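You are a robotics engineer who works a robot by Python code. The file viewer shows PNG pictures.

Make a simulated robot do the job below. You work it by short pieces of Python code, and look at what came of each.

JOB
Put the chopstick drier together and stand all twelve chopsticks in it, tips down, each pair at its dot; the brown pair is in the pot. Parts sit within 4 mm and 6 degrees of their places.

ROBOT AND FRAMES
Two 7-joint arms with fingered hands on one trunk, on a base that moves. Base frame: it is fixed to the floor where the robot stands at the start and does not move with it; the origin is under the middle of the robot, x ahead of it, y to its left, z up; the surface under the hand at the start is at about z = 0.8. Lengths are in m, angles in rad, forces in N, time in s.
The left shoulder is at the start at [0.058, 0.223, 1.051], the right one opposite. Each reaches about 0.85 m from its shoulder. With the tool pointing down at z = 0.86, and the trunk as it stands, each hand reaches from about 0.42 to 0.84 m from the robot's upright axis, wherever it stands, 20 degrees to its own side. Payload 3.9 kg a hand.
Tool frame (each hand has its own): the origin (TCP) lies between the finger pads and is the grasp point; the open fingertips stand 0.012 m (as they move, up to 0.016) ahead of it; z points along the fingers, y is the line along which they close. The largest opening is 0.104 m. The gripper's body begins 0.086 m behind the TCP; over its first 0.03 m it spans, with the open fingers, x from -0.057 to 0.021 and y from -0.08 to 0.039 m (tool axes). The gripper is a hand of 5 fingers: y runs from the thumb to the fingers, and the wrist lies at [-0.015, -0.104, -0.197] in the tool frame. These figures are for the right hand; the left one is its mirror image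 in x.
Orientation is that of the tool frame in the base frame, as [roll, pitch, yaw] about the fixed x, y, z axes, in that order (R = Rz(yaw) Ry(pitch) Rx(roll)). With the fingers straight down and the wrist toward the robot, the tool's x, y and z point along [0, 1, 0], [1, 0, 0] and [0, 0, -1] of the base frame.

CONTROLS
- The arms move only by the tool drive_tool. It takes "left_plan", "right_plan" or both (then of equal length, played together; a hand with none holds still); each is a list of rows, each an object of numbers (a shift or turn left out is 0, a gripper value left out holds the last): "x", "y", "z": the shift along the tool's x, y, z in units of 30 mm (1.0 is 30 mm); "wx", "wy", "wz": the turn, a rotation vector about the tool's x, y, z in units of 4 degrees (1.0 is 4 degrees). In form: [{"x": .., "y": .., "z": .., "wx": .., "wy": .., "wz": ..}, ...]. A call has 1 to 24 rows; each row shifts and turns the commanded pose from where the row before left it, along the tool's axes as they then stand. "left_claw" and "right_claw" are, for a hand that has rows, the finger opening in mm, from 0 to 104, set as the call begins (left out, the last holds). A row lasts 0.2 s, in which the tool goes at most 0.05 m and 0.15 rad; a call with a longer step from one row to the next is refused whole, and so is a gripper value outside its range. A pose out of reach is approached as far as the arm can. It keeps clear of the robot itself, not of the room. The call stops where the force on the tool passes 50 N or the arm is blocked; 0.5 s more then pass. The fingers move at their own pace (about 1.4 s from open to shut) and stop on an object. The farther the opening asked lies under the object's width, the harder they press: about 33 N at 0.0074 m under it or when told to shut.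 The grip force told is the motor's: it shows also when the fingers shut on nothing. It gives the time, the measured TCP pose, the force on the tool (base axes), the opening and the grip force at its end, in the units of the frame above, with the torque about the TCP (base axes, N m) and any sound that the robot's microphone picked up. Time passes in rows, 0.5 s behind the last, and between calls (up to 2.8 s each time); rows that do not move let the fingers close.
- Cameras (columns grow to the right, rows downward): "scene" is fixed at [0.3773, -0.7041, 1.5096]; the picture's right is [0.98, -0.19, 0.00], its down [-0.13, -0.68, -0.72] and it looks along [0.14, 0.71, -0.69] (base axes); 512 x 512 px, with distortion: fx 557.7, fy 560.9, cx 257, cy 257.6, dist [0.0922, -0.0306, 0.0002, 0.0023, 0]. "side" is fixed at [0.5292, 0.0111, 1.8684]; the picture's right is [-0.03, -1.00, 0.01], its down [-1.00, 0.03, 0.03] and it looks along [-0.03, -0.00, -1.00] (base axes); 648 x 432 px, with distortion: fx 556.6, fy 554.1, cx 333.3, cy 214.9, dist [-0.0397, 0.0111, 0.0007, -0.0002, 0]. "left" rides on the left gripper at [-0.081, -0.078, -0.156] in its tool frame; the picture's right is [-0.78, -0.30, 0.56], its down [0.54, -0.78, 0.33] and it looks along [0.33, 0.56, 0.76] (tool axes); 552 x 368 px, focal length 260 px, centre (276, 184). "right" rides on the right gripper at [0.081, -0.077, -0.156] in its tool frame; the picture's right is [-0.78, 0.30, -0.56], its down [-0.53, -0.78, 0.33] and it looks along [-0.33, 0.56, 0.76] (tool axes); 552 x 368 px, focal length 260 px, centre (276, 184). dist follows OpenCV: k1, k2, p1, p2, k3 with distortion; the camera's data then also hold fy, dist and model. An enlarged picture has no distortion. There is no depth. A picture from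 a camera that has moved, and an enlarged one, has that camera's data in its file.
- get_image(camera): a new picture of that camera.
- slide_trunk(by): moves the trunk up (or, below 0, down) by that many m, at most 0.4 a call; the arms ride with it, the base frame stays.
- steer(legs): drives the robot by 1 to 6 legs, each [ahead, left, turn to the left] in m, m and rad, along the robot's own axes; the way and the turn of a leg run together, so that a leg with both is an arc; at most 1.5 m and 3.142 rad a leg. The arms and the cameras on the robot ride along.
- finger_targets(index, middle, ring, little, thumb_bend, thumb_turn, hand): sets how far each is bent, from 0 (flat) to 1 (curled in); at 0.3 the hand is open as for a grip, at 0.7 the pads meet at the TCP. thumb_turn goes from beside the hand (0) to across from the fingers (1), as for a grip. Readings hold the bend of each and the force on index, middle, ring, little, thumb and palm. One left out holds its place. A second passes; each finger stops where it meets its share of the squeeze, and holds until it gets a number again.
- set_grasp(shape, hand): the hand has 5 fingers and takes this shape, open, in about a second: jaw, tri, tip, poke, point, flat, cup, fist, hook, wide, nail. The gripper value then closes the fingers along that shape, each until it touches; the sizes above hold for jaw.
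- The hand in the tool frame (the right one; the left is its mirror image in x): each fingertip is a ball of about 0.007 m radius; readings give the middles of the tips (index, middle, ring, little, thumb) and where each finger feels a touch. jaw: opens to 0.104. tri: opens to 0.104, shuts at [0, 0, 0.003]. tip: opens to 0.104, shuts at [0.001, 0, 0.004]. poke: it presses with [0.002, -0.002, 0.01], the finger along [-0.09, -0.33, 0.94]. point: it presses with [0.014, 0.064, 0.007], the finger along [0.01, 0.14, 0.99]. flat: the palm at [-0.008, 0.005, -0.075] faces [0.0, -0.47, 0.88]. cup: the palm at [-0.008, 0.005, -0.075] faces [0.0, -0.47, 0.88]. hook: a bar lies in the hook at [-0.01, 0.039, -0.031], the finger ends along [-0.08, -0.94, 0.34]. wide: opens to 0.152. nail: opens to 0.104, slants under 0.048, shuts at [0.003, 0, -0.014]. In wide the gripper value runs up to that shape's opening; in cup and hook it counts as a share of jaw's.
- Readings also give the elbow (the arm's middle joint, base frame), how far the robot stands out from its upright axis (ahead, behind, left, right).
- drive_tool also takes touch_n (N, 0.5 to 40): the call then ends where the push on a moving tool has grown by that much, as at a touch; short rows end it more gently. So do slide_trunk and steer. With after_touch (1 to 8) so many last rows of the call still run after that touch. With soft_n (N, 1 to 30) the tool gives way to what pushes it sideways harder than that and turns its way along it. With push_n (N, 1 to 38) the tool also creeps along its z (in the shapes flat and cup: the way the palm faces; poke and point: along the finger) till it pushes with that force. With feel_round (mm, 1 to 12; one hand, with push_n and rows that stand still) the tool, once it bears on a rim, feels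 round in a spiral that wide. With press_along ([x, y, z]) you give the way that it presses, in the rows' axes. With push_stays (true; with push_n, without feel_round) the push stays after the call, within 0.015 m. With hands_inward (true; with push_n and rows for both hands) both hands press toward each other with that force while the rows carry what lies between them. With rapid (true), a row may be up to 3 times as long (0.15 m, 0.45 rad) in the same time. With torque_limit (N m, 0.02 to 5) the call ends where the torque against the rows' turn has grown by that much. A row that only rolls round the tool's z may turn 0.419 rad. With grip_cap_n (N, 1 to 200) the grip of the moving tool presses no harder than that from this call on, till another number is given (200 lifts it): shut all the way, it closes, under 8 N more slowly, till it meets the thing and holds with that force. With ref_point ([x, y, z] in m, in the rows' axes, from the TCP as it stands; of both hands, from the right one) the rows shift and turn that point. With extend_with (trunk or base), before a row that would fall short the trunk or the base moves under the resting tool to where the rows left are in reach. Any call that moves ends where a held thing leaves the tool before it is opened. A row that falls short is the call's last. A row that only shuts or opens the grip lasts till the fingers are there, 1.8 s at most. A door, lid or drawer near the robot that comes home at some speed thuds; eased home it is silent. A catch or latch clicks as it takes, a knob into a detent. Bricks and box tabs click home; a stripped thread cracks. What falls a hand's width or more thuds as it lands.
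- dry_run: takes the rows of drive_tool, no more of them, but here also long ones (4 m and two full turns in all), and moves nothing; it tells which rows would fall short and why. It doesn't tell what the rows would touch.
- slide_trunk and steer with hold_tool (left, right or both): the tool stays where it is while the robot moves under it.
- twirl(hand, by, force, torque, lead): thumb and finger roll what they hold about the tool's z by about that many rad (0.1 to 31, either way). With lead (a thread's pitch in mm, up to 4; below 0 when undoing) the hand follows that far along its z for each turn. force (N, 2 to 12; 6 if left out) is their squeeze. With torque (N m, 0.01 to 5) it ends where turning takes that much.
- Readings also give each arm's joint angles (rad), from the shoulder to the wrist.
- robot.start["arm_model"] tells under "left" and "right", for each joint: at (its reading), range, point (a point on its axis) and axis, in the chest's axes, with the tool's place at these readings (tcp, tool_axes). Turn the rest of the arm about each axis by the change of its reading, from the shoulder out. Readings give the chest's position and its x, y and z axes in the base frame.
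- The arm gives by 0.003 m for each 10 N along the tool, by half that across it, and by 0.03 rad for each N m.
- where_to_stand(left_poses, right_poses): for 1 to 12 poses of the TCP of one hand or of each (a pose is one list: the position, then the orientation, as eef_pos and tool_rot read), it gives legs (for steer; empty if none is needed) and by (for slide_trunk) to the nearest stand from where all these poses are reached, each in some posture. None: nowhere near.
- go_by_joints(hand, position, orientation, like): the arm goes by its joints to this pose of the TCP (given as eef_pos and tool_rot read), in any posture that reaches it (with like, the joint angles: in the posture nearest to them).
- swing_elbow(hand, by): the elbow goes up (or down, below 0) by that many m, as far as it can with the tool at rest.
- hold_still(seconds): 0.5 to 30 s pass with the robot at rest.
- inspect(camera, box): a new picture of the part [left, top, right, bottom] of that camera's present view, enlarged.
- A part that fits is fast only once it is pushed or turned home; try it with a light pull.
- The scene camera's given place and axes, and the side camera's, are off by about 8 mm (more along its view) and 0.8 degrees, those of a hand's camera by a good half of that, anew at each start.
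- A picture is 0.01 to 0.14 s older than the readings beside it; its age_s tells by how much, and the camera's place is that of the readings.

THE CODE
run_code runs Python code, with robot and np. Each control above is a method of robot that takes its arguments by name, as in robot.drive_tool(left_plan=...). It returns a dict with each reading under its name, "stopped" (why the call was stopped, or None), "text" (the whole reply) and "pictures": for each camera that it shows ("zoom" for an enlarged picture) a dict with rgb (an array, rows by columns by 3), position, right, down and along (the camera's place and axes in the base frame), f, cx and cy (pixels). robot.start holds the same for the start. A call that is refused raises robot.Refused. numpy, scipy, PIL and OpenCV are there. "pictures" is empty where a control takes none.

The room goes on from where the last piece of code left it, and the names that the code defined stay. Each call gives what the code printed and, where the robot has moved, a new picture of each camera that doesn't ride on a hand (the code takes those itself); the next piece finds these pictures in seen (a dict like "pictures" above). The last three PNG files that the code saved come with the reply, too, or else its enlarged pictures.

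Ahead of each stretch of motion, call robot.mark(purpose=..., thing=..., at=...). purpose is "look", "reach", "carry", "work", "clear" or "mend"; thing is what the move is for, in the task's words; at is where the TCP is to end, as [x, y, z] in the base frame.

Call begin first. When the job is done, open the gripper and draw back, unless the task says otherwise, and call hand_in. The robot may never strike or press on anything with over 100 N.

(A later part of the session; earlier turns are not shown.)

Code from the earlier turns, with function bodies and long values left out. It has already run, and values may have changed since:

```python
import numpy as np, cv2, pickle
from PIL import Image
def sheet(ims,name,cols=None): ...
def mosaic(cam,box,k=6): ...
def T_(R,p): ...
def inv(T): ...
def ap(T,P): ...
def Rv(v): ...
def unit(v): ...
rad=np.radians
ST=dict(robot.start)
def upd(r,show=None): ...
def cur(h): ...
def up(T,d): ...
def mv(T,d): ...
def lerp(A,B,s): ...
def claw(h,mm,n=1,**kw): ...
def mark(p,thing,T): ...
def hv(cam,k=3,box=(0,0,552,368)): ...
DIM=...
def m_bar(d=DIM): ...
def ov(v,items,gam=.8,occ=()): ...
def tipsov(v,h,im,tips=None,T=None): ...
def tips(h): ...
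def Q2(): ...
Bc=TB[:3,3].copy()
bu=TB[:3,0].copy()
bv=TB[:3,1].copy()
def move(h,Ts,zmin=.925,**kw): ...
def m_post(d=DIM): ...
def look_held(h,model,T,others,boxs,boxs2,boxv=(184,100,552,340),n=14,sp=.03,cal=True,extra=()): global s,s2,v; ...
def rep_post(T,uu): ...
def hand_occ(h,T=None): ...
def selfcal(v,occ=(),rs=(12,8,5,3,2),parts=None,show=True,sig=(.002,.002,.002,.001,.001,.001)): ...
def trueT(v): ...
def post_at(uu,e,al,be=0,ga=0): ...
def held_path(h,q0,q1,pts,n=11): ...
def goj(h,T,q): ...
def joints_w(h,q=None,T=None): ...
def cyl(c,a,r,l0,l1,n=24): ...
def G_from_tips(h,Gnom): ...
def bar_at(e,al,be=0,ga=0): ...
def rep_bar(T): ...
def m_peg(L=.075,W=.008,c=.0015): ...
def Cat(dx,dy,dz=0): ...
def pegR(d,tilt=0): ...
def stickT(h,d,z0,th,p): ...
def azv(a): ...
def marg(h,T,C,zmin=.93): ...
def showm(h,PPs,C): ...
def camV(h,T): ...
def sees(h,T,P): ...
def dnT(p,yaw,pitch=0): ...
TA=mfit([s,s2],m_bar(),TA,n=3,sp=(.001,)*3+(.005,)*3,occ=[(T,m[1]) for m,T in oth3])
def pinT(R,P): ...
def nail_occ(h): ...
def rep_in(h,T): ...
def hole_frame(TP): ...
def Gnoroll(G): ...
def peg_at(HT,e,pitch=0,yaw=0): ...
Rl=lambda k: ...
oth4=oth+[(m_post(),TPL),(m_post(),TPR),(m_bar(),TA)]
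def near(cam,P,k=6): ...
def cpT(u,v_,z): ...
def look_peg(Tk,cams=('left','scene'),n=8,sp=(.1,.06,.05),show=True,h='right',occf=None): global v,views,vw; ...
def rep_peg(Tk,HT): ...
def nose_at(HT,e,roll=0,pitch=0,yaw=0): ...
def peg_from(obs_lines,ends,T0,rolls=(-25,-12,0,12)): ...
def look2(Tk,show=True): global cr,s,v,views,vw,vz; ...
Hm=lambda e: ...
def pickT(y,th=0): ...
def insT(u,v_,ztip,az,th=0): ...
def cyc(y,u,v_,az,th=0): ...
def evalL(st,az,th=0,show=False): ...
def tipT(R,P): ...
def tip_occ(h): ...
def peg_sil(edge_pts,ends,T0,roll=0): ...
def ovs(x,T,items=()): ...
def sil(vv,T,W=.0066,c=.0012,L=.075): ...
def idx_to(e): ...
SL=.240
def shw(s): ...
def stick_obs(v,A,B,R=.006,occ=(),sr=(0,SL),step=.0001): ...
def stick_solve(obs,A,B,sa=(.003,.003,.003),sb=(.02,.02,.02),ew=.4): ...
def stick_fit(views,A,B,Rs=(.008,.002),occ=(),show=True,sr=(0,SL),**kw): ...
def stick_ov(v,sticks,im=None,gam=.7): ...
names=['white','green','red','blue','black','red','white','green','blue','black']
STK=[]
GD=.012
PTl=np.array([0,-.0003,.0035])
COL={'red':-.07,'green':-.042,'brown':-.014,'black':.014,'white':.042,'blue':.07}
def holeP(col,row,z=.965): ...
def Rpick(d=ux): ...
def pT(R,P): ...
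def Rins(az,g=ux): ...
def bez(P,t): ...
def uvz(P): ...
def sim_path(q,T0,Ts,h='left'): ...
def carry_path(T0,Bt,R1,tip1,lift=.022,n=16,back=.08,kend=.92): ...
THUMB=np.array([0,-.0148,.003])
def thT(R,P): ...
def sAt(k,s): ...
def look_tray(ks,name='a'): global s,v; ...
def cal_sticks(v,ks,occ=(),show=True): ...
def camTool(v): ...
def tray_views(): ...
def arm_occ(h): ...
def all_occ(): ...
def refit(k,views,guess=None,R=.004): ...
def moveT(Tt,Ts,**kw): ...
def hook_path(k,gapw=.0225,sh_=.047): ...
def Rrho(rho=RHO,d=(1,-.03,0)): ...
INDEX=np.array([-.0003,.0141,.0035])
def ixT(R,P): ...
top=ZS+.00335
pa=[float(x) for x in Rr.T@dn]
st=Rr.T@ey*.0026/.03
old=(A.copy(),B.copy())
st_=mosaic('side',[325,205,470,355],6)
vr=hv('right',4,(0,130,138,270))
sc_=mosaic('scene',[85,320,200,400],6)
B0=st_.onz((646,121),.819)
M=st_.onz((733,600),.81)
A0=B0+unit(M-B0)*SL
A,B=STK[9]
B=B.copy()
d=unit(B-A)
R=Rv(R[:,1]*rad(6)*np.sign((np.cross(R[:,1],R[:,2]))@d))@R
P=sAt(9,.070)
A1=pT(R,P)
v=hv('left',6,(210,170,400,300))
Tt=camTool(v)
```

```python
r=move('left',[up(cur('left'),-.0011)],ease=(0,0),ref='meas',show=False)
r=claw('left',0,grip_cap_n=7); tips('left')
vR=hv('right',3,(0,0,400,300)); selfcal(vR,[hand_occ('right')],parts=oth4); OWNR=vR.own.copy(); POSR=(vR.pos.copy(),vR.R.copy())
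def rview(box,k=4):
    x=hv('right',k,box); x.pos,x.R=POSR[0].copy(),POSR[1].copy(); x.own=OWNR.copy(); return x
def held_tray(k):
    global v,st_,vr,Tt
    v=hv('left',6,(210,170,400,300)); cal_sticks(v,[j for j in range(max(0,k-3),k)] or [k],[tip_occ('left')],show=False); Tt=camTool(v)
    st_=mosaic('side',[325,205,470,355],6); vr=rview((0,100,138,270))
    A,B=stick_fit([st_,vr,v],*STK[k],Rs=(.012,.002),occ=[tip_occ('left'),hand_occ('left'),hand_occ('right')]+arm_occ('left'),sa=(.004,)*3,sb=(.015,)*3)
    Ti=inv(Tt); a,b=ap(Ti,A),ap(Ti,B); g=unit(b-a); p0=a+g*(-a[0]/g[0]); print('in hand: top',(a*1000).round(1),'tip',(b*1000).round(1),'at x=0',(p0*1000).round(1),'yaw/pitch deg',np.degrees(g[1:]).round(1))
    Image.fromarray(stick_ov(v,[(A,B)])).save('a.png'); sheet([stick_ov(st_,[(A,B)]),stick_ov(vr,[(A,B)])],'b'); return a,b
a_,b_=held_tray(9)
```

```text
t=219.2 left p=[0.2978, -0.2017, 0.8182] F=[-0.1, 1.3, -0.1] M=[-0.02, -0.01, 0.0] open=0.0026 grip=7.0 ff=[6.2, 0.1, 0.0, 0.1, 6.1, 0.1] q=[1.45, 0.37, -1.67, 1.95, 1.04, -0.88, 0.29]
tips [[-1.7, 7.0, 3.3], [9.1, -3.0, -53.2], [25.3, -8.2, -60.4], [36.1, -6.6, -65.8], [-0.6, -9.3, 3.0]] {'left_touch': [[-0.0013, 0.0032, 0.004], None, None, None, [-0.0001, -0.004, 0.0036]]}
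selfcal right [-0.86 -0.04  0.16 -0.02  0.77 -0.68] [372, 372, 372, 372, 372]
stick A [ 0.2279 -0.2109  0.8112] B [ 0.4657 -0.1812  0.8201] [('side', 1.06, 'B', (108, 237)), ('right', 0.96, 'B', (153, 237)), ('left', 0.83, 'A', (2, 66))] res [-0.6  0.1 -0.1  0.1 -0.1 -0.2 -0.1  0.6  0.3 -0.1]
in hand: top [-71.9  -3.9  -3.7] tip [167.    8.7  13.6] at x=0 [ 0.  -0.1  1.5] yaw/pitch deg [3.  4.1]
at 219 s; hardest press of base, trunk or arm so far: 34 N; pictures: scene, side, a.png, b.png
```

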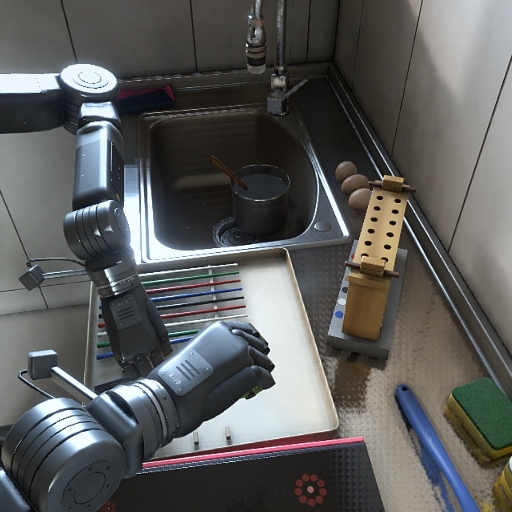

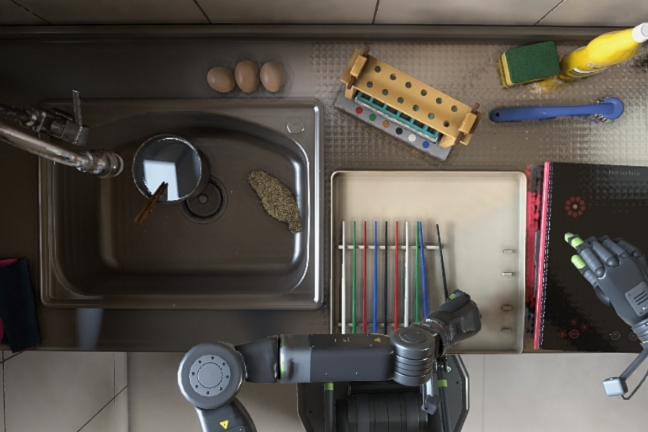

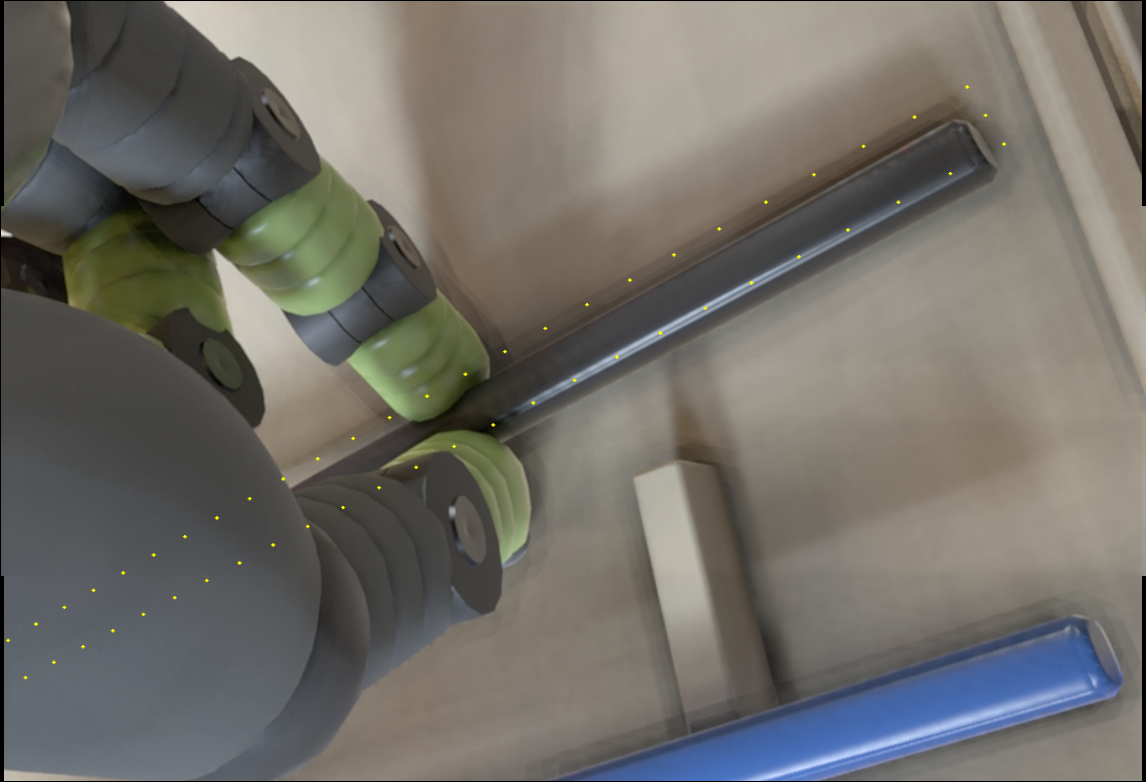

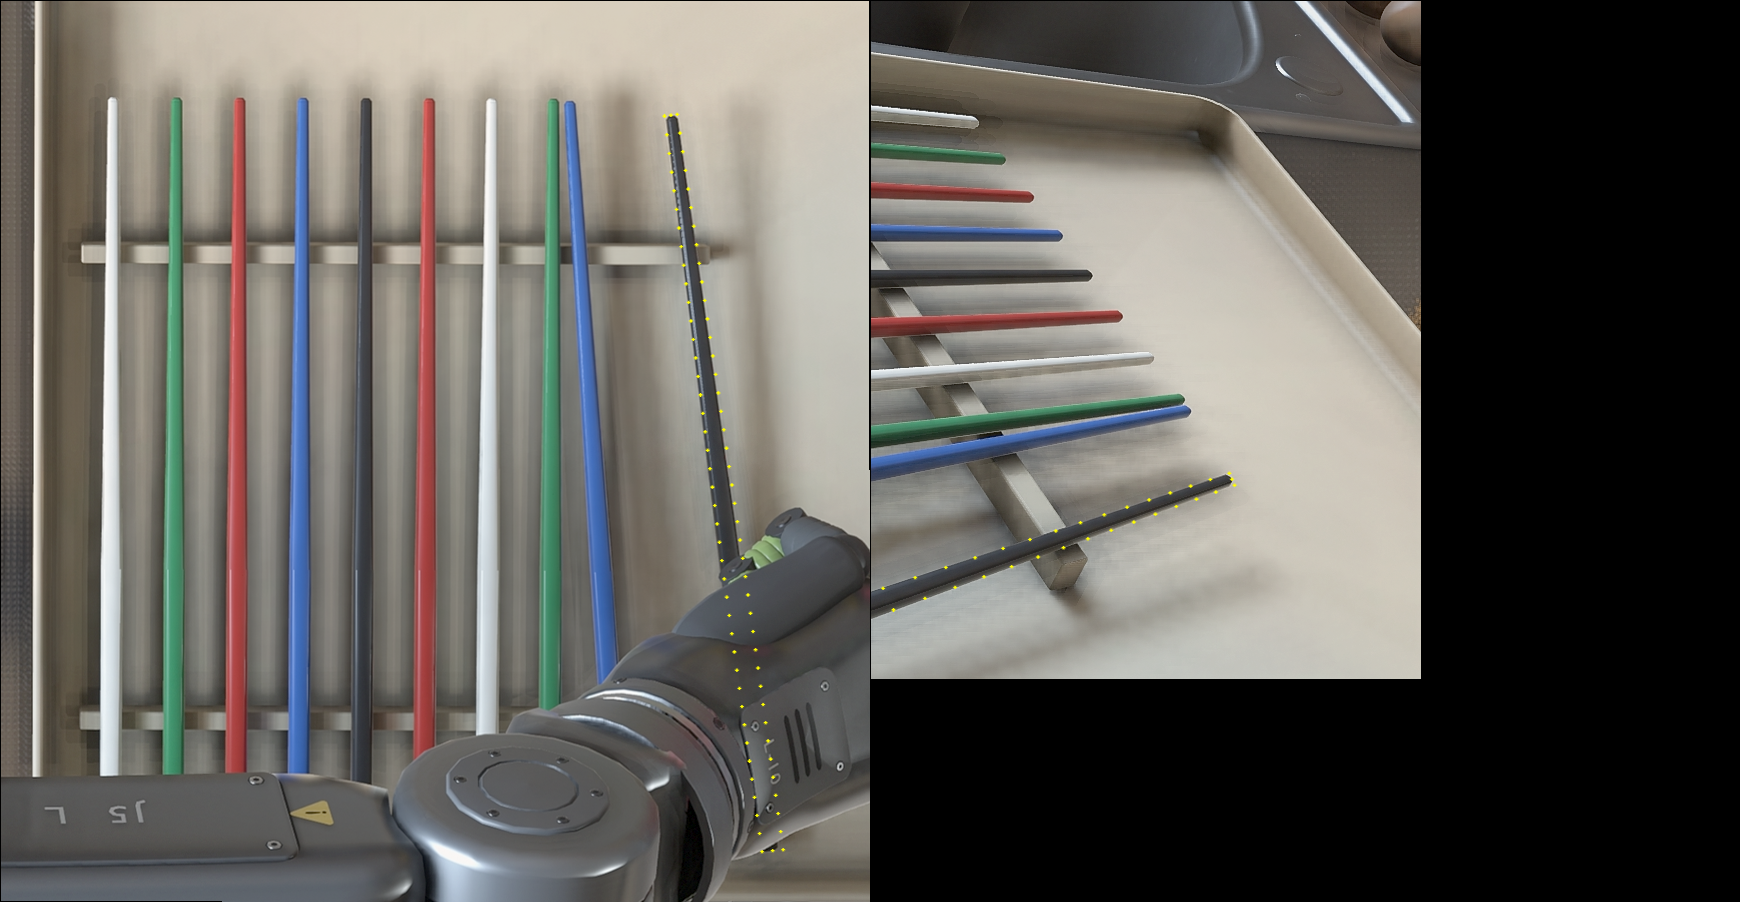

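```python
import inspect as _i
import re
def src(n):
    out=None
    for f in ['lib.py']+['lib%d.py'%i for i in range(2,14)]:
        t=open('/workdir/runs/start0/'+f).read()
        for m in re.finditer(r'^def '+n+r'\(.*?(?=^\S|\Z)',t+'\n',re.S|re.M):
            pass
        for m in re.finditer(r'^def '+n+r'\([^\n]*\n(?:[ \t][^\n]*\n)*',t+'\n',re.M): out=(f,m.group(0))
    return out
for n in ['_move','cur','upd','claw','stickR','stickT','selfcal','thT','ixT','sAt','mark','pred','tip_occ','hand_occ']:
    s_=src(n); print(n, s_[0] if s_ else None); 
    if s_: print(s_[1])
```

```text
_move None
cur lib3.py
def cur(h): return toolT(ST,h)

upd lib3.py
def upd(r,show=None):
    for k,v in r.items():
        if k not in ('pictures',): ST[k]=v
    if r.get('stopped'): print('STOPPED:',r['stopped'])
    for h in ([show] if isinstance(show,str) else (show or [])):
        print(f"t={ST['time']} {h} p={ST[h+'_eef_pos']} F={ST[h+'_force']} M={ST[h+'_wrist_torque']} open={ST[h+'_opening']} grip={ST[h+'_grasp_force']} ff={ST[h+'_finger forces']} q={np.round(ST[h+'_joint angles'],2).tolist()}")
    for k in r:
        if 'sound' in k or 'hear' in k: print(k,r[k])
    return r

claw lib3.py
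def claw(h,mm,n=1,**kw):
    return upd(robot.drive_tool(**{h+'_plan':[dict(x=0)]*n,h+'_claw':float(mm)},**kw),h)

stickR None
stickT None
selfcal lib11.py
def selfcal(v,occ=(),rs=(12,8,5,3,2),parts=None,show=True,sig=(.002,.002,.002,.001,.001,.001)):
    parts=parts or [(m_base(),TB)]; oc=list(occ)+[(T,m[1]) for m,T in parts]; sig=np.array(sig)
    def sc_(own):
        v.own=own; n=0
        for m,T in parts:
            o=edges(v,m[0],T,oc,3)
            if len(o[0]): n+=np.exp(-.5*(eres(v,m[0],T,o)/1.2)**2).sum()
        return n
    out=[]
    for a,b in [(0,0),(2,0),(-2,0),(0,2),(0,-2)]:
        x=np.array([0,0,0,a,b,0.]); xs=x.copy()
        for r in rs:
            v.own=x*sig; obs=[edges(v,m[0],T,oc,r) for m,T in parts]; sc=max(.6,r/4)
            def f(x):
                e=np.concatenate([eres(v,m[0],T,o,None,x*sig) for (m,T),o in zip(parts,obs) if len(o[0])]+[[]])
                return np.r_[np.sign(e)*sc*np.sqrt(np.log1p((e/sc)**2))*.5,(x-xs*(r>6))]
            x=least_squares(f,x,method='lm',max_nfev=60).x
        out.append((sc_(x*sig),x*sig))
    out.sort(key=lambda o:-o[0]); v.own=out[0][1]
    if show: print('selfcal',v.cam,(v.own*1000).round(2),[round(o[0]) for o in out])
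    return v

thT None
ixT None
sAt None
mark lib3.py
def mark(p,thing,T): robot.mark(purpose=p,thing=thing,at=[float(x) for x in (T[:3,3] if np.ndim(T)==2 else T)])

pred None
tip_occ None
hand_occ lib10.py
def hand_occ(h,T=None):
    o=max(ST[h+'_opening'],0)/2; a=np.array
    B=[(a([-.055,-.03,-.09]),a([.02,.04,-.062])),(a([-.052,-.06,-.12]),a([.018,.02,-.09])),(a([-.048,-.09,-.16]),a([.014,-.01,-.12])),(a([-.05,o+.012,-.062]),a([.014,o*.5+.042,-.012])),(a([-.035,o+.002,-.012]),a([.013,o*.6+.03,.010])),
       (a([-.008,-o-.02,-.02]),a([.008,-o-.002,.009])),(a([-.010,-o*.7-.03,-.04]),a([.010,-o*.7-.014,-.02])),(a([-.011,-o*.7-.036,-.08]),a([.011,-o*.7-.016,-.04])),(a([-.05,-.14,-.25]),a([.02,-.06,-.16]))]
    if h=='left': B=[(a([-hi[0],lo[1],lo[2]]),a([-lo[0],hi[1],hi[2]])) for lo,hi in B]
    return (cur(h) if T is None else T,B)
at 219 s; hardest press of base, trunk or arm so far: 34 N; pictures: none, as the robot has not moved
```

```python
print(np.array(ST['left_fingertips']), ST['left_finger forces'], ST['left_opening'])
g=unit(b_-a_); q0=np.array(ST['left_joint angles'])
for az in (-40,-45,-50,-55):
    R1=Rins(az,g); tip1=holeP('black',1,.985)
    P=carry_path(cur('left'),b_,R1,tip1)
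    Tend=T_(R1,holeP('black',1,.845)-R1@b_)
    print(az,sim_path(q0,cur('left'),P+[Tend])[1:], 'TCP end',Tend[:3,3].round(3))
    ft=np.array(ST['left_fingertips']); print(uvz(ap(Tend,ft)).round(3).tolist())
print(DIM)
P=carry_path(cur('left'),b_,Rins(-48,g),holeP('black',1,.985))
for T in P: print(T[:3,3].round(3),ap(T,b_).round(3),ap(T,a_).round(3),uvz(ap(T,b_)).round(3))
```

```text
[[-0.0017  0.007   0.0033]
 [ 0.0091 -0.003  -0.0532]
 [ 0.0253 -0.0082 -0.0604]
 [ 0.0361 -0.0066 -0.0658]
 [-0.0006 -0.0093  0.003 ]] [6.2, 0.1, 0.0, 0.1, 6.1, 0.1] 0.0026
-40 (np.float64(0.32), np.float64(0.931), np.float64(0.0004)) TCP end [ 0.687 -0.136  1.013]
[[0.008, 0.017, 1.014], [0.006, -0.041, 1.008], [0.011, -0.051, 0.992], [0.008, -0.057, 0.982], [0.023, 0.013, 1.014]]
-45 (np.float64(0.37), np.float64(0.931), np.float64(0.0004)) TCP end [ 0.688 -0.136  1.013]
[[0.008, 0.017, 1.014], [0.002, -0.041, 1.008], [0.005, -0.05, 0.992], [0.002, -0.056, 0.982], [0.023, 0.012, 1.014]]
-50 (np.float64(0.42), np.float64(0.934), np.float64(0.0003)) TCP end [ 0.688 -0.136  1.013]
[[0.008, 0.018, 1.014], [-0.003, -0.039, 1.008], [-0.0, -0.049, 0.992], [-0.004, -0.055, 0.982], [0.023, 0.011, 1.014]]
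-55 (np.float64(0.47), np.float64(0.942), np.float64(0.0003)) TCP end [ 0.688 -0.136  1.013]
[[0.009, 0.018, 1.014], [-0.007, -0.038, 1.008], [-0.006, -0.048, 0.992], [-0.009, -0.053, 0.982], [0.023, 0.011, 1.014]]
{'bL': 0.23138396863518362, 'bW': 0.09581084310138417, 'bH': 0.0255, 'rL': 0.17218397035230026, 'rW': 0.05937587164087749, 'mO': 0.09900939477227348, 'mL': 0.015353636659633855, 'mW': 0.04138422378144205, 'dP': 0.02798215659719836, 'dV': -0.03873834990918866, 'dR': 0.007042263438150462, 'dZ': 0.00033593870481304255, 'tL': 0.16878209838425795, 'tW': 0.05574226217956416, 'tH': 0.0245, 'tw': 0.0027319753670558846, 'gL': 0.16084010823539588, 'gW': 0.047630253409485304, 'gH': 0.032, 'gw': 0.003403620056387525, 'gm': 0.005124746926068705, 'aL': 0.23179877104008625, 'aW': 0.056047059318148254, 'aT': 0.011828789249707984, 'amL': 0.015287910369618173, 'amW': 0.033105633245503974, 'hR': 0.005777947897253462, 'hV': 0.013956746266375617, 'pL': 0.12518087187358912, 'pW': 0.05723151182094979, 'pT': 0.013275623628748068, 'plL': 0.017839764841425933, 'plW': 0.04075055533224353, 'puL': 0.032218344800225805, 'puW': 0.03243532834670114, 'phZ': 0.012140996864692964, 'ph': 0.008832176320688452, 'kL': 0.075, 'kT': 0.007}
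[ 0.298 -0.202  0.84 ] [ 0.464 -0.18   0.845] [ 0.226 -0.211  0.836] [[ 0.159 -0.163  0.845]]
[ 0.303 -0.202  0.868] [ 0.466 -0.163  0.861] [ 0.233 -0.219  0.868] [[ 0.143 -0.17   0.861]]
[ 0.314 -0.201  0.896] [ 0.471 -0.145  0.877] [ 0.246 -0.225  0.903] [[ 0.125 -0.174  0.877]]
[ 0.33  -0.198  0.926] [ 0.479 -0.129  0.892] [ 0.266 -0.228  0.938] [[ 0.107 -0.175  0.892]]
[ 0.35  -0.193  0.955] [ 0.489 -0.113  0.906] [ 0.29  -0.229  0.975] [[ 0.088 -0.173  0.906]]
[ 0.375 -0.188  0.985] [ 0.502 -0.1    0.92 ] [ 0.32  -0.227  1.011] [[ 0.071 -0.168  0.92 ]]
[ 0.403 -0.182  1.013] [ 0.517 -0.09   0.932] [ 0.353 -0.223  1.047] [[ 0.055 -0.16   0.932]]
[ 0.433 -0.176  1.04 ] [ 0.533 -0.083  0.943] [ 0.39  -0.218  1.081] [[ 0.041 -0.15   0.943]]
[ 0.465 -0.17   1.066] [ 0.55  -0.079  0.953] [ 0.429 -0.211  1.113] [[ 0.03  -0.136  0.953]]
[ 0.498 -0.165  1.089] [ 0.568 -0.08   0.962] [ 0.468 -0.203  1.142] [[ 0.021 -0.12   0.962]]
[ 0.531 -0.16   1.109] [ 0.587 -0.084  0.97 ] [ 0.508 -0.194  1.168] [[ 0.016 -0.102  0.97 ]]
[ 0.564 -0.155  1.126] [ 0.605 -0.091  0.976] [ 0.547 -0.184  1.189] [[ 0.014 -0.082  0.976]]
[ 0.596 -0.15   1.139] [ 0.624 -0.101  0.981] [ 0.584 -0.173  1.206] [[ 0.013 -0.061  0.981]]
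[ 0.625 -0.144  1.148] [ 0.642 -0.112  0.984] [ 0.619 -0.16   1.218] [[ 0.015 -0.04   0.984]]
[ 0.652 -0.137  1.153] [ 0.659 -0.124  0.986] [ 0.65  -0.144  1.225] [[ 0.016 -0.019  0.986]]
[ 0.673 -0.13   1.154] [ 0.674 -0.131  0.986] [ 0.674 -0.131  1.226] [[ 0.016 -0.002  0.986]]
[ 0.688 -0.136  1.153] [ 0.689 -0.137  0.985] [ 0.689 -0.137  1.225] [[0.014 0.013 0.985]]
at 219 s; hardest press of base, trunk or arm so far: 34 N; pictures: none, as the robot has not moved
```

```python
R1=Rins(-48,g); P=carry_path(cur('left'),b_,R1,holeP('black',1,.985))
mark('carry','black chopstick',P[-1])
r=move('left',P,blend=.02)
A0,B0=ap(cur('left'),a_),ap(cur('left'),b_)
vs=near('scene',B0+[0,0,.03],4); vr=rview((150,0,334,123),3); vl=hv('left',2)
print(ST['left_finger forces'])
sheet([stick_ov(vs,[(A0,B0)]),stick_ov(vr,[(A0,B0)])],'a'); Image.fromarray(stick_ov(vl,[(A0,B0)])).save('b.png')
```

```text
t=224.0 left p=[0.6882, -0.1364, 1.1519] F=[-0.1, 0.8, -0.1] M=[0.0, 0.02, -0.04] open=0.0023 grip=6.9 ff=[6.5, 0.0, 0.1, 0.0, 6.4, 0.0] q=[1.26, 0.01, -0.6, 1.18, -0.0, -0.82, 2.12]
  rows 22 err mm [ 0.6 -0.3 -0.9] deg [ 0.21  0.22 -0.03] meas-cmd [ 0.6 -0.3 -0.9]
  elbow [0.2634, 0.094, 1.0042] pred dq [-0.    0.   -0.    0.01 -0.   -0.01 -0.  ]
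[6.5, 0.0, 0.1, 0.0, 6.4, 0.0]
at 224 s; hardest press of base, trunk or arm so far: 34 N; pictures: scene, side, a.png, b.png
```

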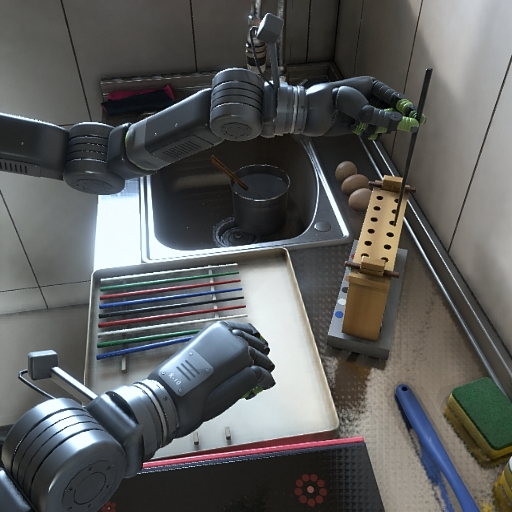

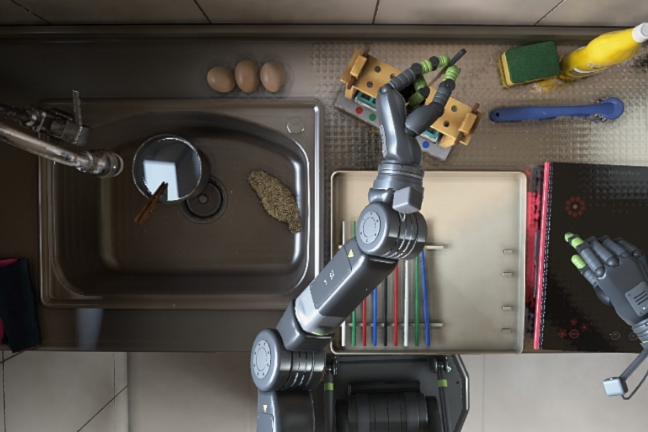

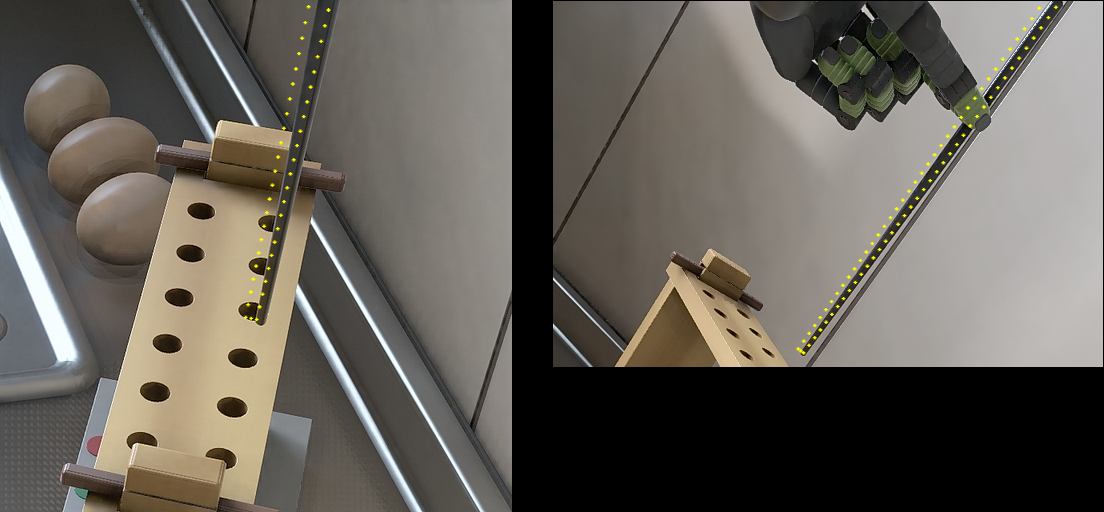

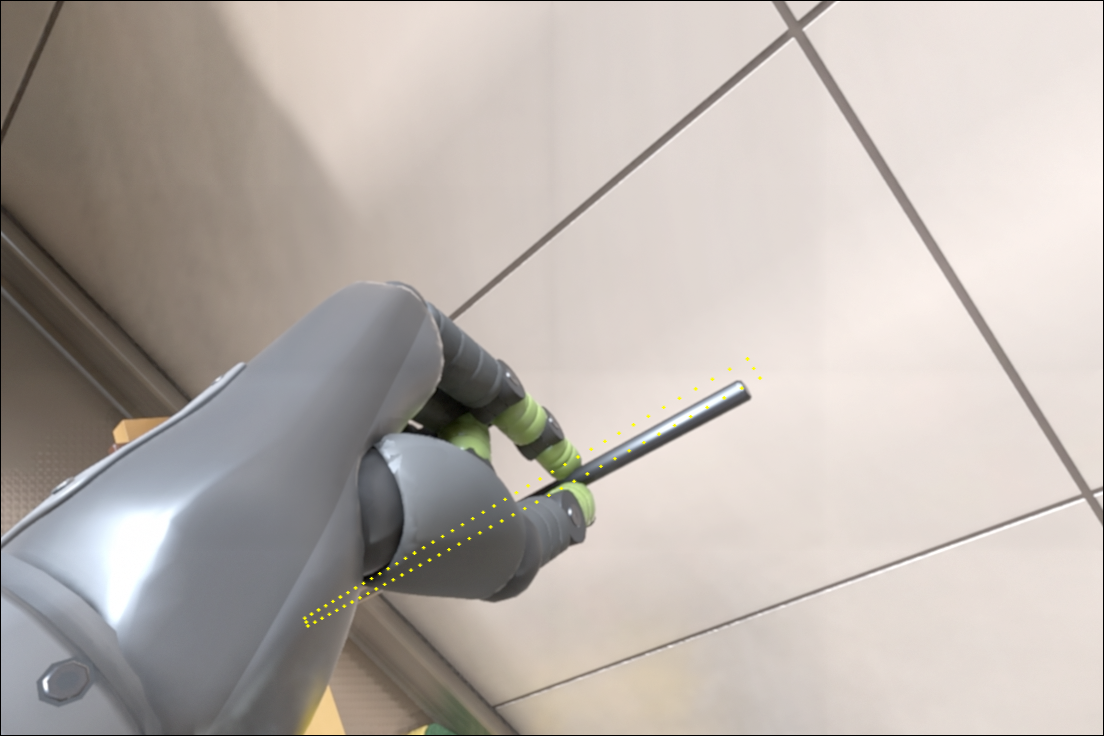

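```python
def hov_views(A0,B0):
    vs=near('scene',B0+[0,0,.02],6); vs2=near('scene',B0+[0,0,.13],4)
    c=camV('right',cur('right')); p=c.proj(B0); x0=float(np.clip(p[0]-46,0,552-92)); y0=float(np.clip(p[1]-25,0,368-61.34))
    vr=rview((x0,y0,x0+92,y0+61.33),6); vr2=rview((150,0,334,123),3)
    return vs,vs2,vr,vr2
vs,vs2,vr,vr2=hov_views(A0,B0); vl=hv('left',4,(250,150,388,242))
A,B=stick_fit([vs,vs2,vr,vr2,vl],A0,B0,Rs=(.008,.002),occ=[tip_occ('left'),hand_occ('left')],sa=(.006,)*3,sb=(.01,)*3)
print('tip uvz',uvz(B).round(4),'top',uvz(A).round(4),'hole',uvz(holeP('black',1)).round(4))
PB=[(m_bar(),TA)]
sheet([ov(vs,PB),stick_ov(vs,[(A,B)]),stick_ov(vs2,[(A,B)])],'a'); sheet([ov(vr,PB),stick_ov(vr,[(A,B)]),stick_ov(vr2,[(A,B)]),stick_ov(vl,[(A,B)])],'b',2)
```

```text
stick A [ 0.6892 -0.1424  1.2209] B [ 0.6923 -0.1371  0.981 ] [('scene', 1.0, 'B', (143, 237)), ('scene', 0.9, '', (20, 213)), ('right', 1.07, 'B', (180, 237)), ('right', 0.96, 'B', (2, 237)), ('left', 1.1, 'A', (2, 62))] res [-0.4 -0.  -0.  -0.1  0.1  0.4  0.  -0.2  0.9 -0.1 -0.1  0.1 -0.5  0.6 -0.1]
tip uvz [[0.0122 0.0166 0.981 ]] top [[0.0183 0.0164 1.2209]] hole [[0.0142 0.0133 0.965 ]]
at 224 s; hardest press of base, trunk or arm so far: 34 N; pictures: a.png, b.png
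```

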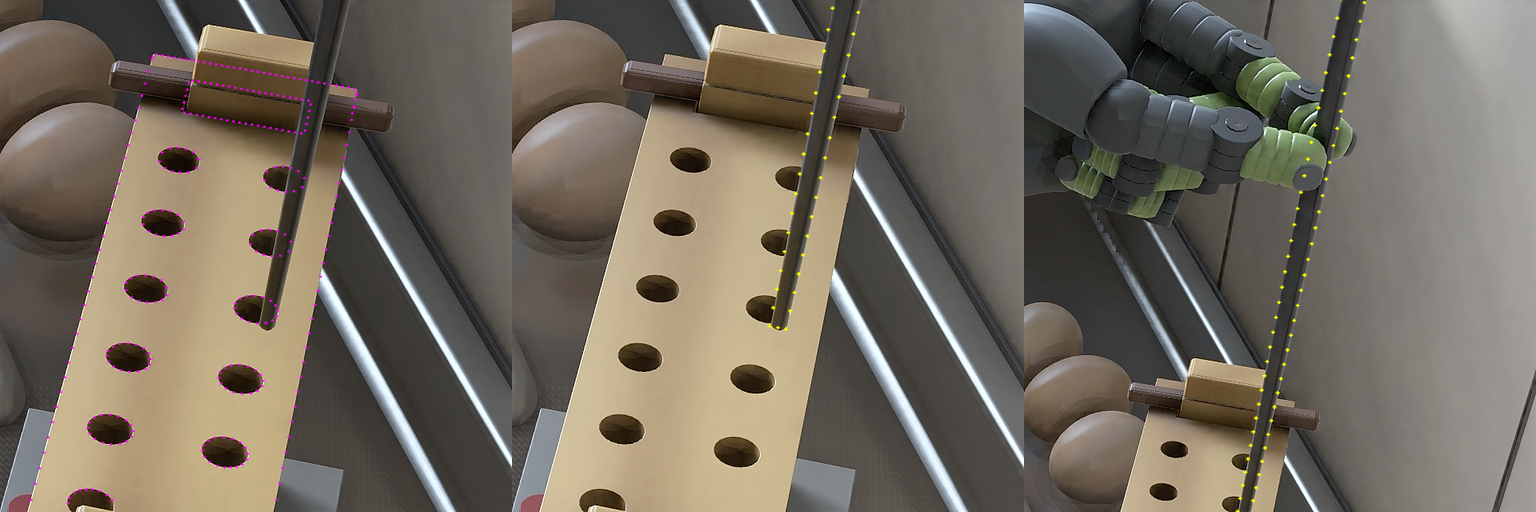

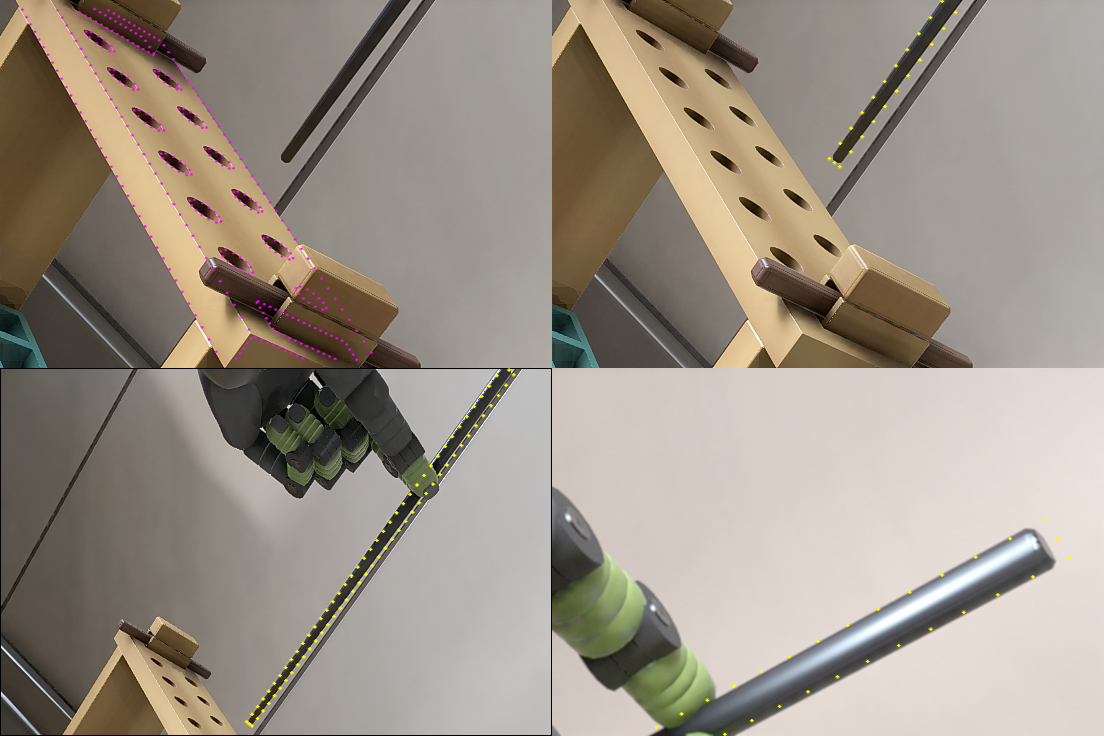

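```python
def stand_path(A,B,col,row,ztip,zent=.969):
    "relative poses that bring the measured stick (A top,B tip) upright through the hole"
    T0=cur('left'); H=holeP(col,row); cell=Bc+COL[col]*bu+row*.012*bv; cell[2]=.835
    d1=unit(cell-H); d0=unit(B-A); ax=np.cross(d0,d1); Rc=Rv(unit(ax)*np.arcsin(np.linalg.norm(ax)))
    def at(z):
        p=H+d1*(z-H[2])/d1[2]; return T_(Rc@T0[:3,:3],p+Rc@(T0[:3,3]-B))
    print('turn deg',np.degrees(np.linalg.norm(ax)).round(1),'shift mm',((H-B)[:2]*1000).round(1))
    return [at(zent+.003),at(ztip)]
Ps=stand_path(A,B,'black',1,.851); print(Ps[-1][:3,3])
mark('carry','black chopstick',Ps[-1])
Ti=inv(cur('left')); a_,b_=ap(Ti,A),ap(Ti,B)
r=move('left',Ps,ref='meas',blend=.003,v=.012,touch_n=3)
A1,B1=ap(cur('left'),a_),ap(cur('left'),b_); print(uvz([A1,B1]).round(4))
vs=near('scene',holeP('black',1,.99),4); vr=rview((150,20,334,143),3); vg=rview((150,110,262,185),5)
sheet([stick_ov(vs,[(A1,B1)]),stick_ov(vr,[(A1,B1)]),stick_ov(vg,[(A1,B1)])],'a')
```

```text
turn deg 1.5 shift mm [-3.8 -0.2]
[ 0.6871 -0.1331  1.0219]
t=229.9 left p=[0.686, -0.1329, 1.02] F=[-0.5, -0.3, -0.5] M=[0.01, 0.01, 0.02] open=0.002 grip=6.4 ff=[6.6, 0.1, 0.0, 0.1, 6.6, 0.0] q=[1.03, 0.02, -0.6, 1.16, -0.19, -0.62, 2.25]
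  rows 14 err mm [-1.1  0.2 -1.9] deg [-0.03 -0.21  0.04] meas-cmd [-0.9  0.5 -2.7]
  elbow [0.2333, 0.0978, 0.9349] pred dq [-0.   -0.   -0.   -0.01 -0.01  0.01  0.01]
[[0.0147 0.0133 1.089 ]
 [0.0141 0.0117 0.8491]]
at 230 s; hardest press of base, trunk or arm so far: 34 N; pictures: scene, side, a.png
```

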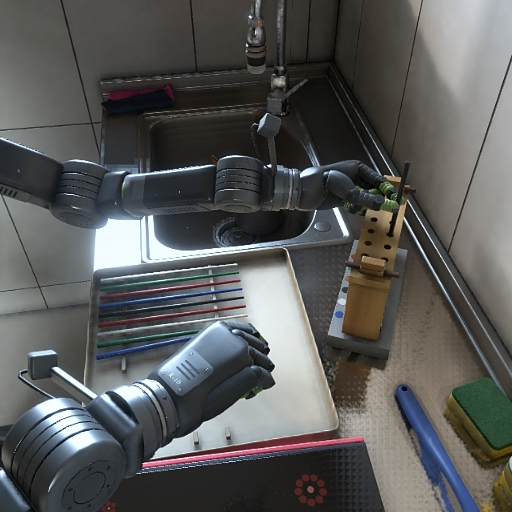

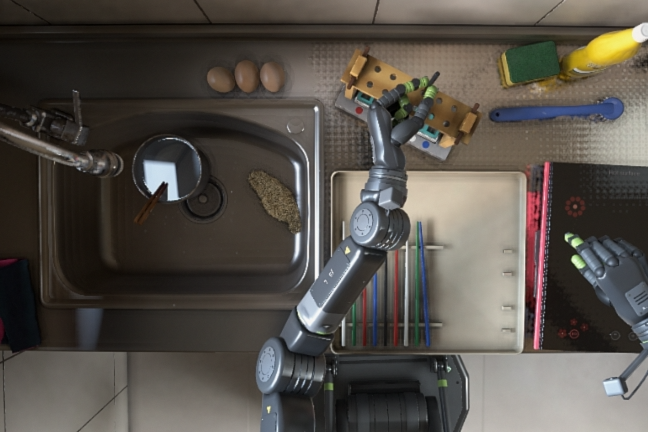

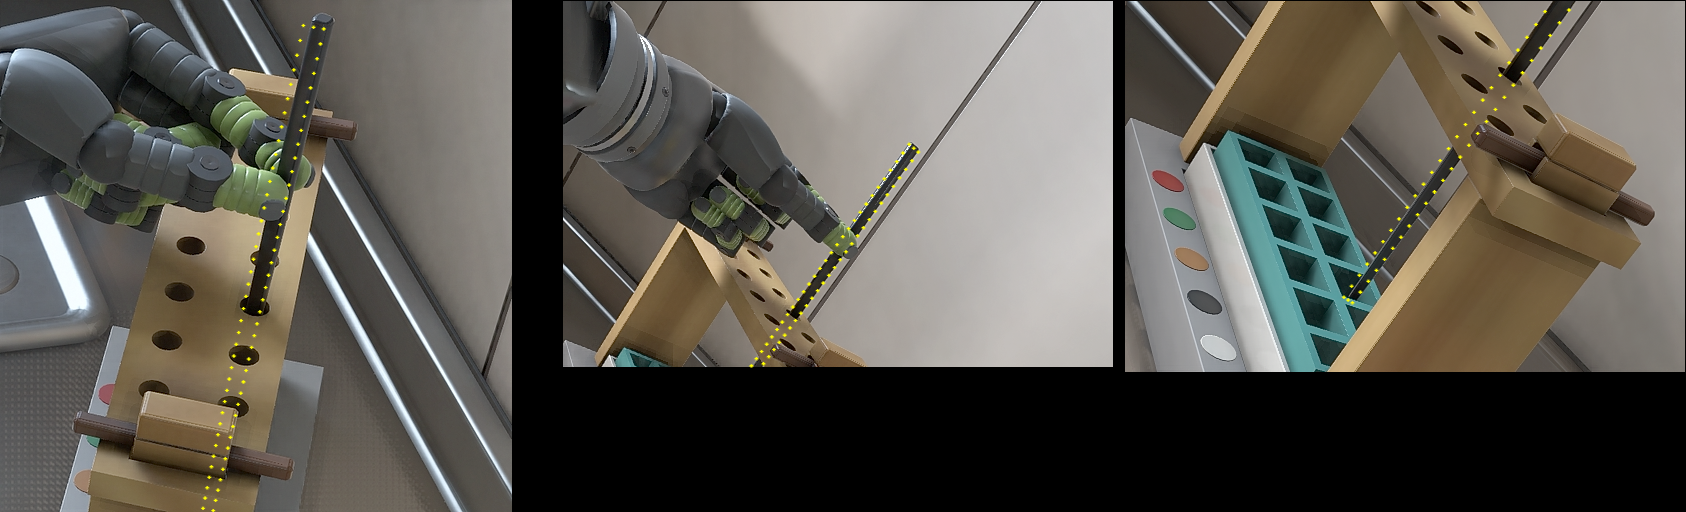

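```python
g=unit(b_-a_); print('in hand',(a_*1000).round(1),(b_*1000).round(1),'p0',((a_+g*(-a_[0]/g[0]))*1000).round(1),np.array(ST['left_fingertips'])[[0,4]]*1000)
q0=np.array(ST['left_joint angles']); T0=cur('left')
def back_path(T0,Th,out=.035,rise=.02):
    Ta=mv(T0,-out*T0[:3,2]+[0,0,rise*.3]); Tb=mv(T0,-.08*T0[:3,2]+[0,0,rise]); Tb[:3,:3]=lerp(T0,Th,.08)[:3,:3]
    Tc=mv(Th,-.05*Th[:3,2]+[0,0,.02]); Tc[:3,:3]=lerp(T0,Th,.93)[:3,:3]; o=[Ta]
    for t in np.linspace(0,1,13)[1:]:
        p=bez([Ta[:3,3],Ta[:3,3]-.10*T0[:3,2]+[0,0,rise*2],Th[:3,3]-.12*Th[:3,2]+[0,0,.04],Th[:3,3]],t); o.append(T_(lerp(T0,Th,min(1,t/.92))[:3,:3],p))
    return o
for rho in (20,30,35,40):
  for k in (8,4,0):
    R=Rrho(rho,STK[k][1]-STK[k][0]); Tg=pT(R,sAt(k,GD)); Th=mv(Tg,-.022*R[:,2])
    P=back_path(T0,Th); q,m,z,e=sim_path(q0,T0,P+[Tg])
    bt=np.array([.228,.012,.0035]); gg=unit(bt-[0,0,.0035]); R1=Rins(-45,gg); Pc=carry_path(Tg,bt,R1,holeP('blue',1,.985))
    o=sim_path(q,Tg,Pc+[T_(R1,holeP('blue',1,.84)-R1@bt)])
    print(rho,k,m,z,e,q.round(2),'| carry',o[1:],o[0].round(2))
```

```text
in hand [-68.9  -6.9  -0.2] [169.7  11.6  16.5] p0 [ 0.  -1.5  4.6] [[-1.7  7.   3.3]
 [-0.8 -8.2  2.7]]
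20 8 0.42 0.921 0.0008 [ 1.64  0.25 -1.79  1.96  1.4  -1.08  0.21] | carry (np.float64(0.31), np.float64(0.973), np.float64(0.0003)) [ 1.18  0.04 -0.93  1.23 -0.33 -0.83  2.69]
20 4 0.4 0.921 0.0008 [ 1.61  0.52 -1.77  2.11  1.41 -1.1   0.  ] | carry (np.float64(0.3), np.float64(0.975), np.float64(0.0004)) [ 1.18  0.05 -0.94  1.23 -0.33 -0.83  2.7 ]
20 0 0.3 0.921 0.0009 [ 1.51  0.8  -1.67  2.2   1.43 -1.17 -0.2 ] | carry (np.float64(0.28), np.float64(0.978), np.float64(0.0005)) [ 1.2   0.05 -0.96  1.23 -0.32 -0.84  2.72]
30 8 0.42 0.921 0.0008 [ 1.61  0.14 -1.75  1.85  1.45 -1.28  0.2 ] | carry (np.float64(0.3), np.float64(0.975), np.float64(0.0003)) [ 1.18  0.05 -0.94  1.23 -0.33 -0.83  2.7 ]
30 4 0.42 0.921 0.0008 [ 1.59  0.39 -1.74  2.04  1.42 -1.3   0.06] | carry (np.float64(0.29), np.float64(0.977), np.float64(0.0004)) [ 1.19  0.05 -0.95  1.23 -0.33 -0.83  2.71]
30 0 0.35 0.921 0.0008 [ 1.52  0.67 -1.67  2.16  1.39 -1.35 -0.09] | carry (np.float64(0.27), np.float64(0.98), np.float64(0.0003)) [ 1.2   0.06 -0.97  1.23 -0.32 -0.84  2.73]
35 8 0.42 0.921 0.0008 [ 1.6   0.08 -1.74  1.79  1.47 -1.37  0.2 ] | carry (np.float64(0.3), np.float64(0.975), np.float64(0.0003)) [ 1.18  0.05 -0.94  1.23 -0.33 -0.83  2.7 ]
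35 4 0.42 0.921 0.0008 [ 1.59  0.33 -1.74  2.    1.42 -1.38  0.08] | carry (np.float64(0.29), np.float64(0.977), np.float64(0.0004)) [ 1.19  0.05 -0.95  1.23 -0.32 -0.84  2.71]
35 0 0.37 0.921 0.0008 [ 1.53  0.6  -1.69  2.14  1.38 -1.43 -0.05] | carry (np.float64(0.27), np.float64(0.981), np.float64(0.0003)) [ 1.2   0.06 -0.98  1.23 -0.32 -0.84  2.73]
40 8 0.36 0.921 0.0008 [ 1.59  0.02 -1.74  1.73  1.48 -1.46  0.19] | carry (np.float64(0.3), np.float64(0.976), np.float64(0.0003)) [ 1.19  0.05 -0.94  1.23 -0.33 -0.83  2.7 ]
40 4 0.42 0.921 0.0008 [ 1.58  0.27 -1.75  1.95  1.43 -1.47  0.1 ] | carry (np.float64(0.28), np.float64(0.978), np.float64(0.0004)) [ 1.19  0.05 -0.96  1.23 -0.32 -0.84  2.72]
40 0 0.41 0.921 0.0008 [ 1.53  0.53 -1.7   2.11  1.38 -1.51 -0.01] | carry (np.float64(0.26), np.float64(0.981), np.float64(0.0003)) [ 1.21  0.06 -0.98  1.23 -0.32 -0.84  2.74]
at 230 s; hardest press of base, trunk or arm so far: 34 N; pictures: none, as the robot has not moved
```

```python
RHO2=35; OPEN=12
def pick_T(k,rho=None,dy=.0003,dz=.0016):
    R=Rrho(RHO2 if rho is None else rho,STK[k][1]-STK[k][0]); right=unit(np.cross(STK[k][1]-STK[k][0],[0,0,1]))
    return pT(R,sAt(k,GD)+dy*right+[0,0,dz])
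def hover_T(k,d=.02): T=pick_T(k); return mv(T,-d*T[:3,2])
def go_next(k,thing,rise=.03):
    mark('clear',thing,mv(cur('left'),-.035*cur('left')[:3,2]))
    claw('left',OPEN)
    Th=mv(hover_T(k),[.0013,0,.0025]); P=back_path(cur('left'),Th,rise=rise)
    mark('reach',names[k]+' chopstick',Th)
    return move('left',P,blend=.015)
print(names, sim_path(q0,T0,back_path(T0,hover_T(8),rise=.035))[1:])
for T in back_path(T0,hover_T(8),rise=.035): print(T[:3,3].round(3),end=' ')
r=go_next(8,'black chopstick',.035)
look_tray([5,6,7,8])
vr=rview((150,40,334,163),3); sheet([vr.rgb,near('scene',holeP('black',1,.97),3).rgb],'c')
```

```text
['white', 'green', 'red', 'blue', 'black', 'red', 'white', 'green', 'blue', 'black'] (np.float64(0.42), np.float64(0.923), np.float64(0.0008))
[ 0.663 -0.107  1.033] [ 0.641 -0.094  1.048] [ 0.609 -0.091  1.055] [ 0.57  -0.096  1.055] [ 0.525 -0.106  1.048] [ 0.478 -0.121  1.035] [ 0.429 -0.138  1.016] [ 0.382 -0.155  0.993] [ 0.339 -0.17   0.967] [ 0.301 -0.182  0.937] [ 0.271 -0.187  0.905] [ 0.251 -0.185  0.872] [ 0.244 -0.174  0.837] t=231.4 left p=[0.6861, -0.1331, 1.0201] F=[-0.7, -0.1, -0.6] M=[-0.02, 0.0, 0.01] open=0.0102 grip=0.1 ff=[0.0, 0.0, 0.0, 0.0, 0.0, 0.0] q=[1.03, 0.01, -0.6, 1.16, -0.19, -0.62, 2.25]
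    [ 0.663 -0.107  1.033] q [ 0.98  0.11 -0.61  1.34 -0.11 -0.71  2.21] elbow [0.222 0.125 0.923] min z 0.923 margin 0.42 err 0.001
    [ 0.641 -0.094  1.048] q [ 1.09  0.33 -0.76  1.44  0.3  -0.66  1.95] elbow [0.229 0.194 0.958] min z 0.923 margin 0.51 err 0.0
    [ 0.609 -0.091  1.056] q [ 1.23  0.5  -0.93  1.5   0.69 -0.61  1.66] elbow [0.229 0.245 1.002] min z 0.958 margin 0.73 err 0.0
    [ 0.57  -0.096  1.055] q [ 1.35  0.6  -1.08  1.55  1.05 -0.61  1.32] elbow [0.226 0.273 1.039] min z 1.002 margin 0.9 err 0.0
    [ 0.526 -0.107  1.048] q [ 1.43  0.64 -1.14  1.61  1.31 -0.7   1.01] elbow [0.225 0.282 1.06 ] min z 1.039 margin 0.91 err 0.0
    [ 0.478 -0.121  1.036] q [ 1.48  0.63 -1.17  1.66  1.45 -0.83  0.79] elbow [0.229 0.28  1.074] min z 1.06 margin 0.85 err 0.0
    [ 0.43  -0.138  1.017] q [ 1.53  0.59 -1.21  1.72  1.52 -0.97  0.65] elbow [0.238 0.268 1.085] min z 1.074 margin 0.8 err 0.0
    [ 0.383 -0.155  0.995] q [ 1.58  0.52 -1.27  1.76  1.55 -1.1   0.55] elbow [0.25  0.246 1.096] min z 1.085 margin 0.75 err 0.0
    [ 0.34  -0.17   0.969] q [ 1.62  0.41 -1.35  1.79  1.56 -1.21  0.46] elbow [0.264 0.215 1.106] min z 1.096 margin 0.73 err 0.0
    [ 0.302 -0.182  0.939] q [ 1.64  0.29 -1.43  1.79  1.56 -1.31  0.38] elbow [0.276 0.176 1.112] min z 1.106 margin 0.69 err 0.0
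    [ 0.272 -0.187  0.907] q [ 1.65  0.16 -1.52  1.77  1.56 -1.4   0.29] elbow [0.283 0.133 1.114] min z 1.112 margin 0.56 err 0.0
    [ 0.252 -0.185  0.874] q [ 1.65  0.03 -1.62  1.72  1.55 -1.48  0.17] elbow [0.285 0.091 1.111] min z 1.111 margin 0.43 err 0.0
    [ 0.245 -0.174  0.84 ] q [ 1.6   0.06 -1.68  1.77  1.48 -1.44  0.19] elbow [0.284 0.1   1.093] min z 1.093 margin 0.43 err 0.0
Traceback (most recent call last):
  File "code166", line 14, in <module>
    r=go_next(8,'black chopstick',.035)
  File "code166", line 11, in go_next
    return move('left',P,blend=.015)
  File "code49", line 12, in move
    if z<zmin: pred(h,Ts); raise RuntimeError('elbow too low')
                           ^^^^^^^^^^^^^^^^^^^^^^^^^^^^^^^^^^^
RuntimeError: elbow too low
at 231 s; hardest press of base, trunk or arm so far: 34 N; pictures: scene, side
```

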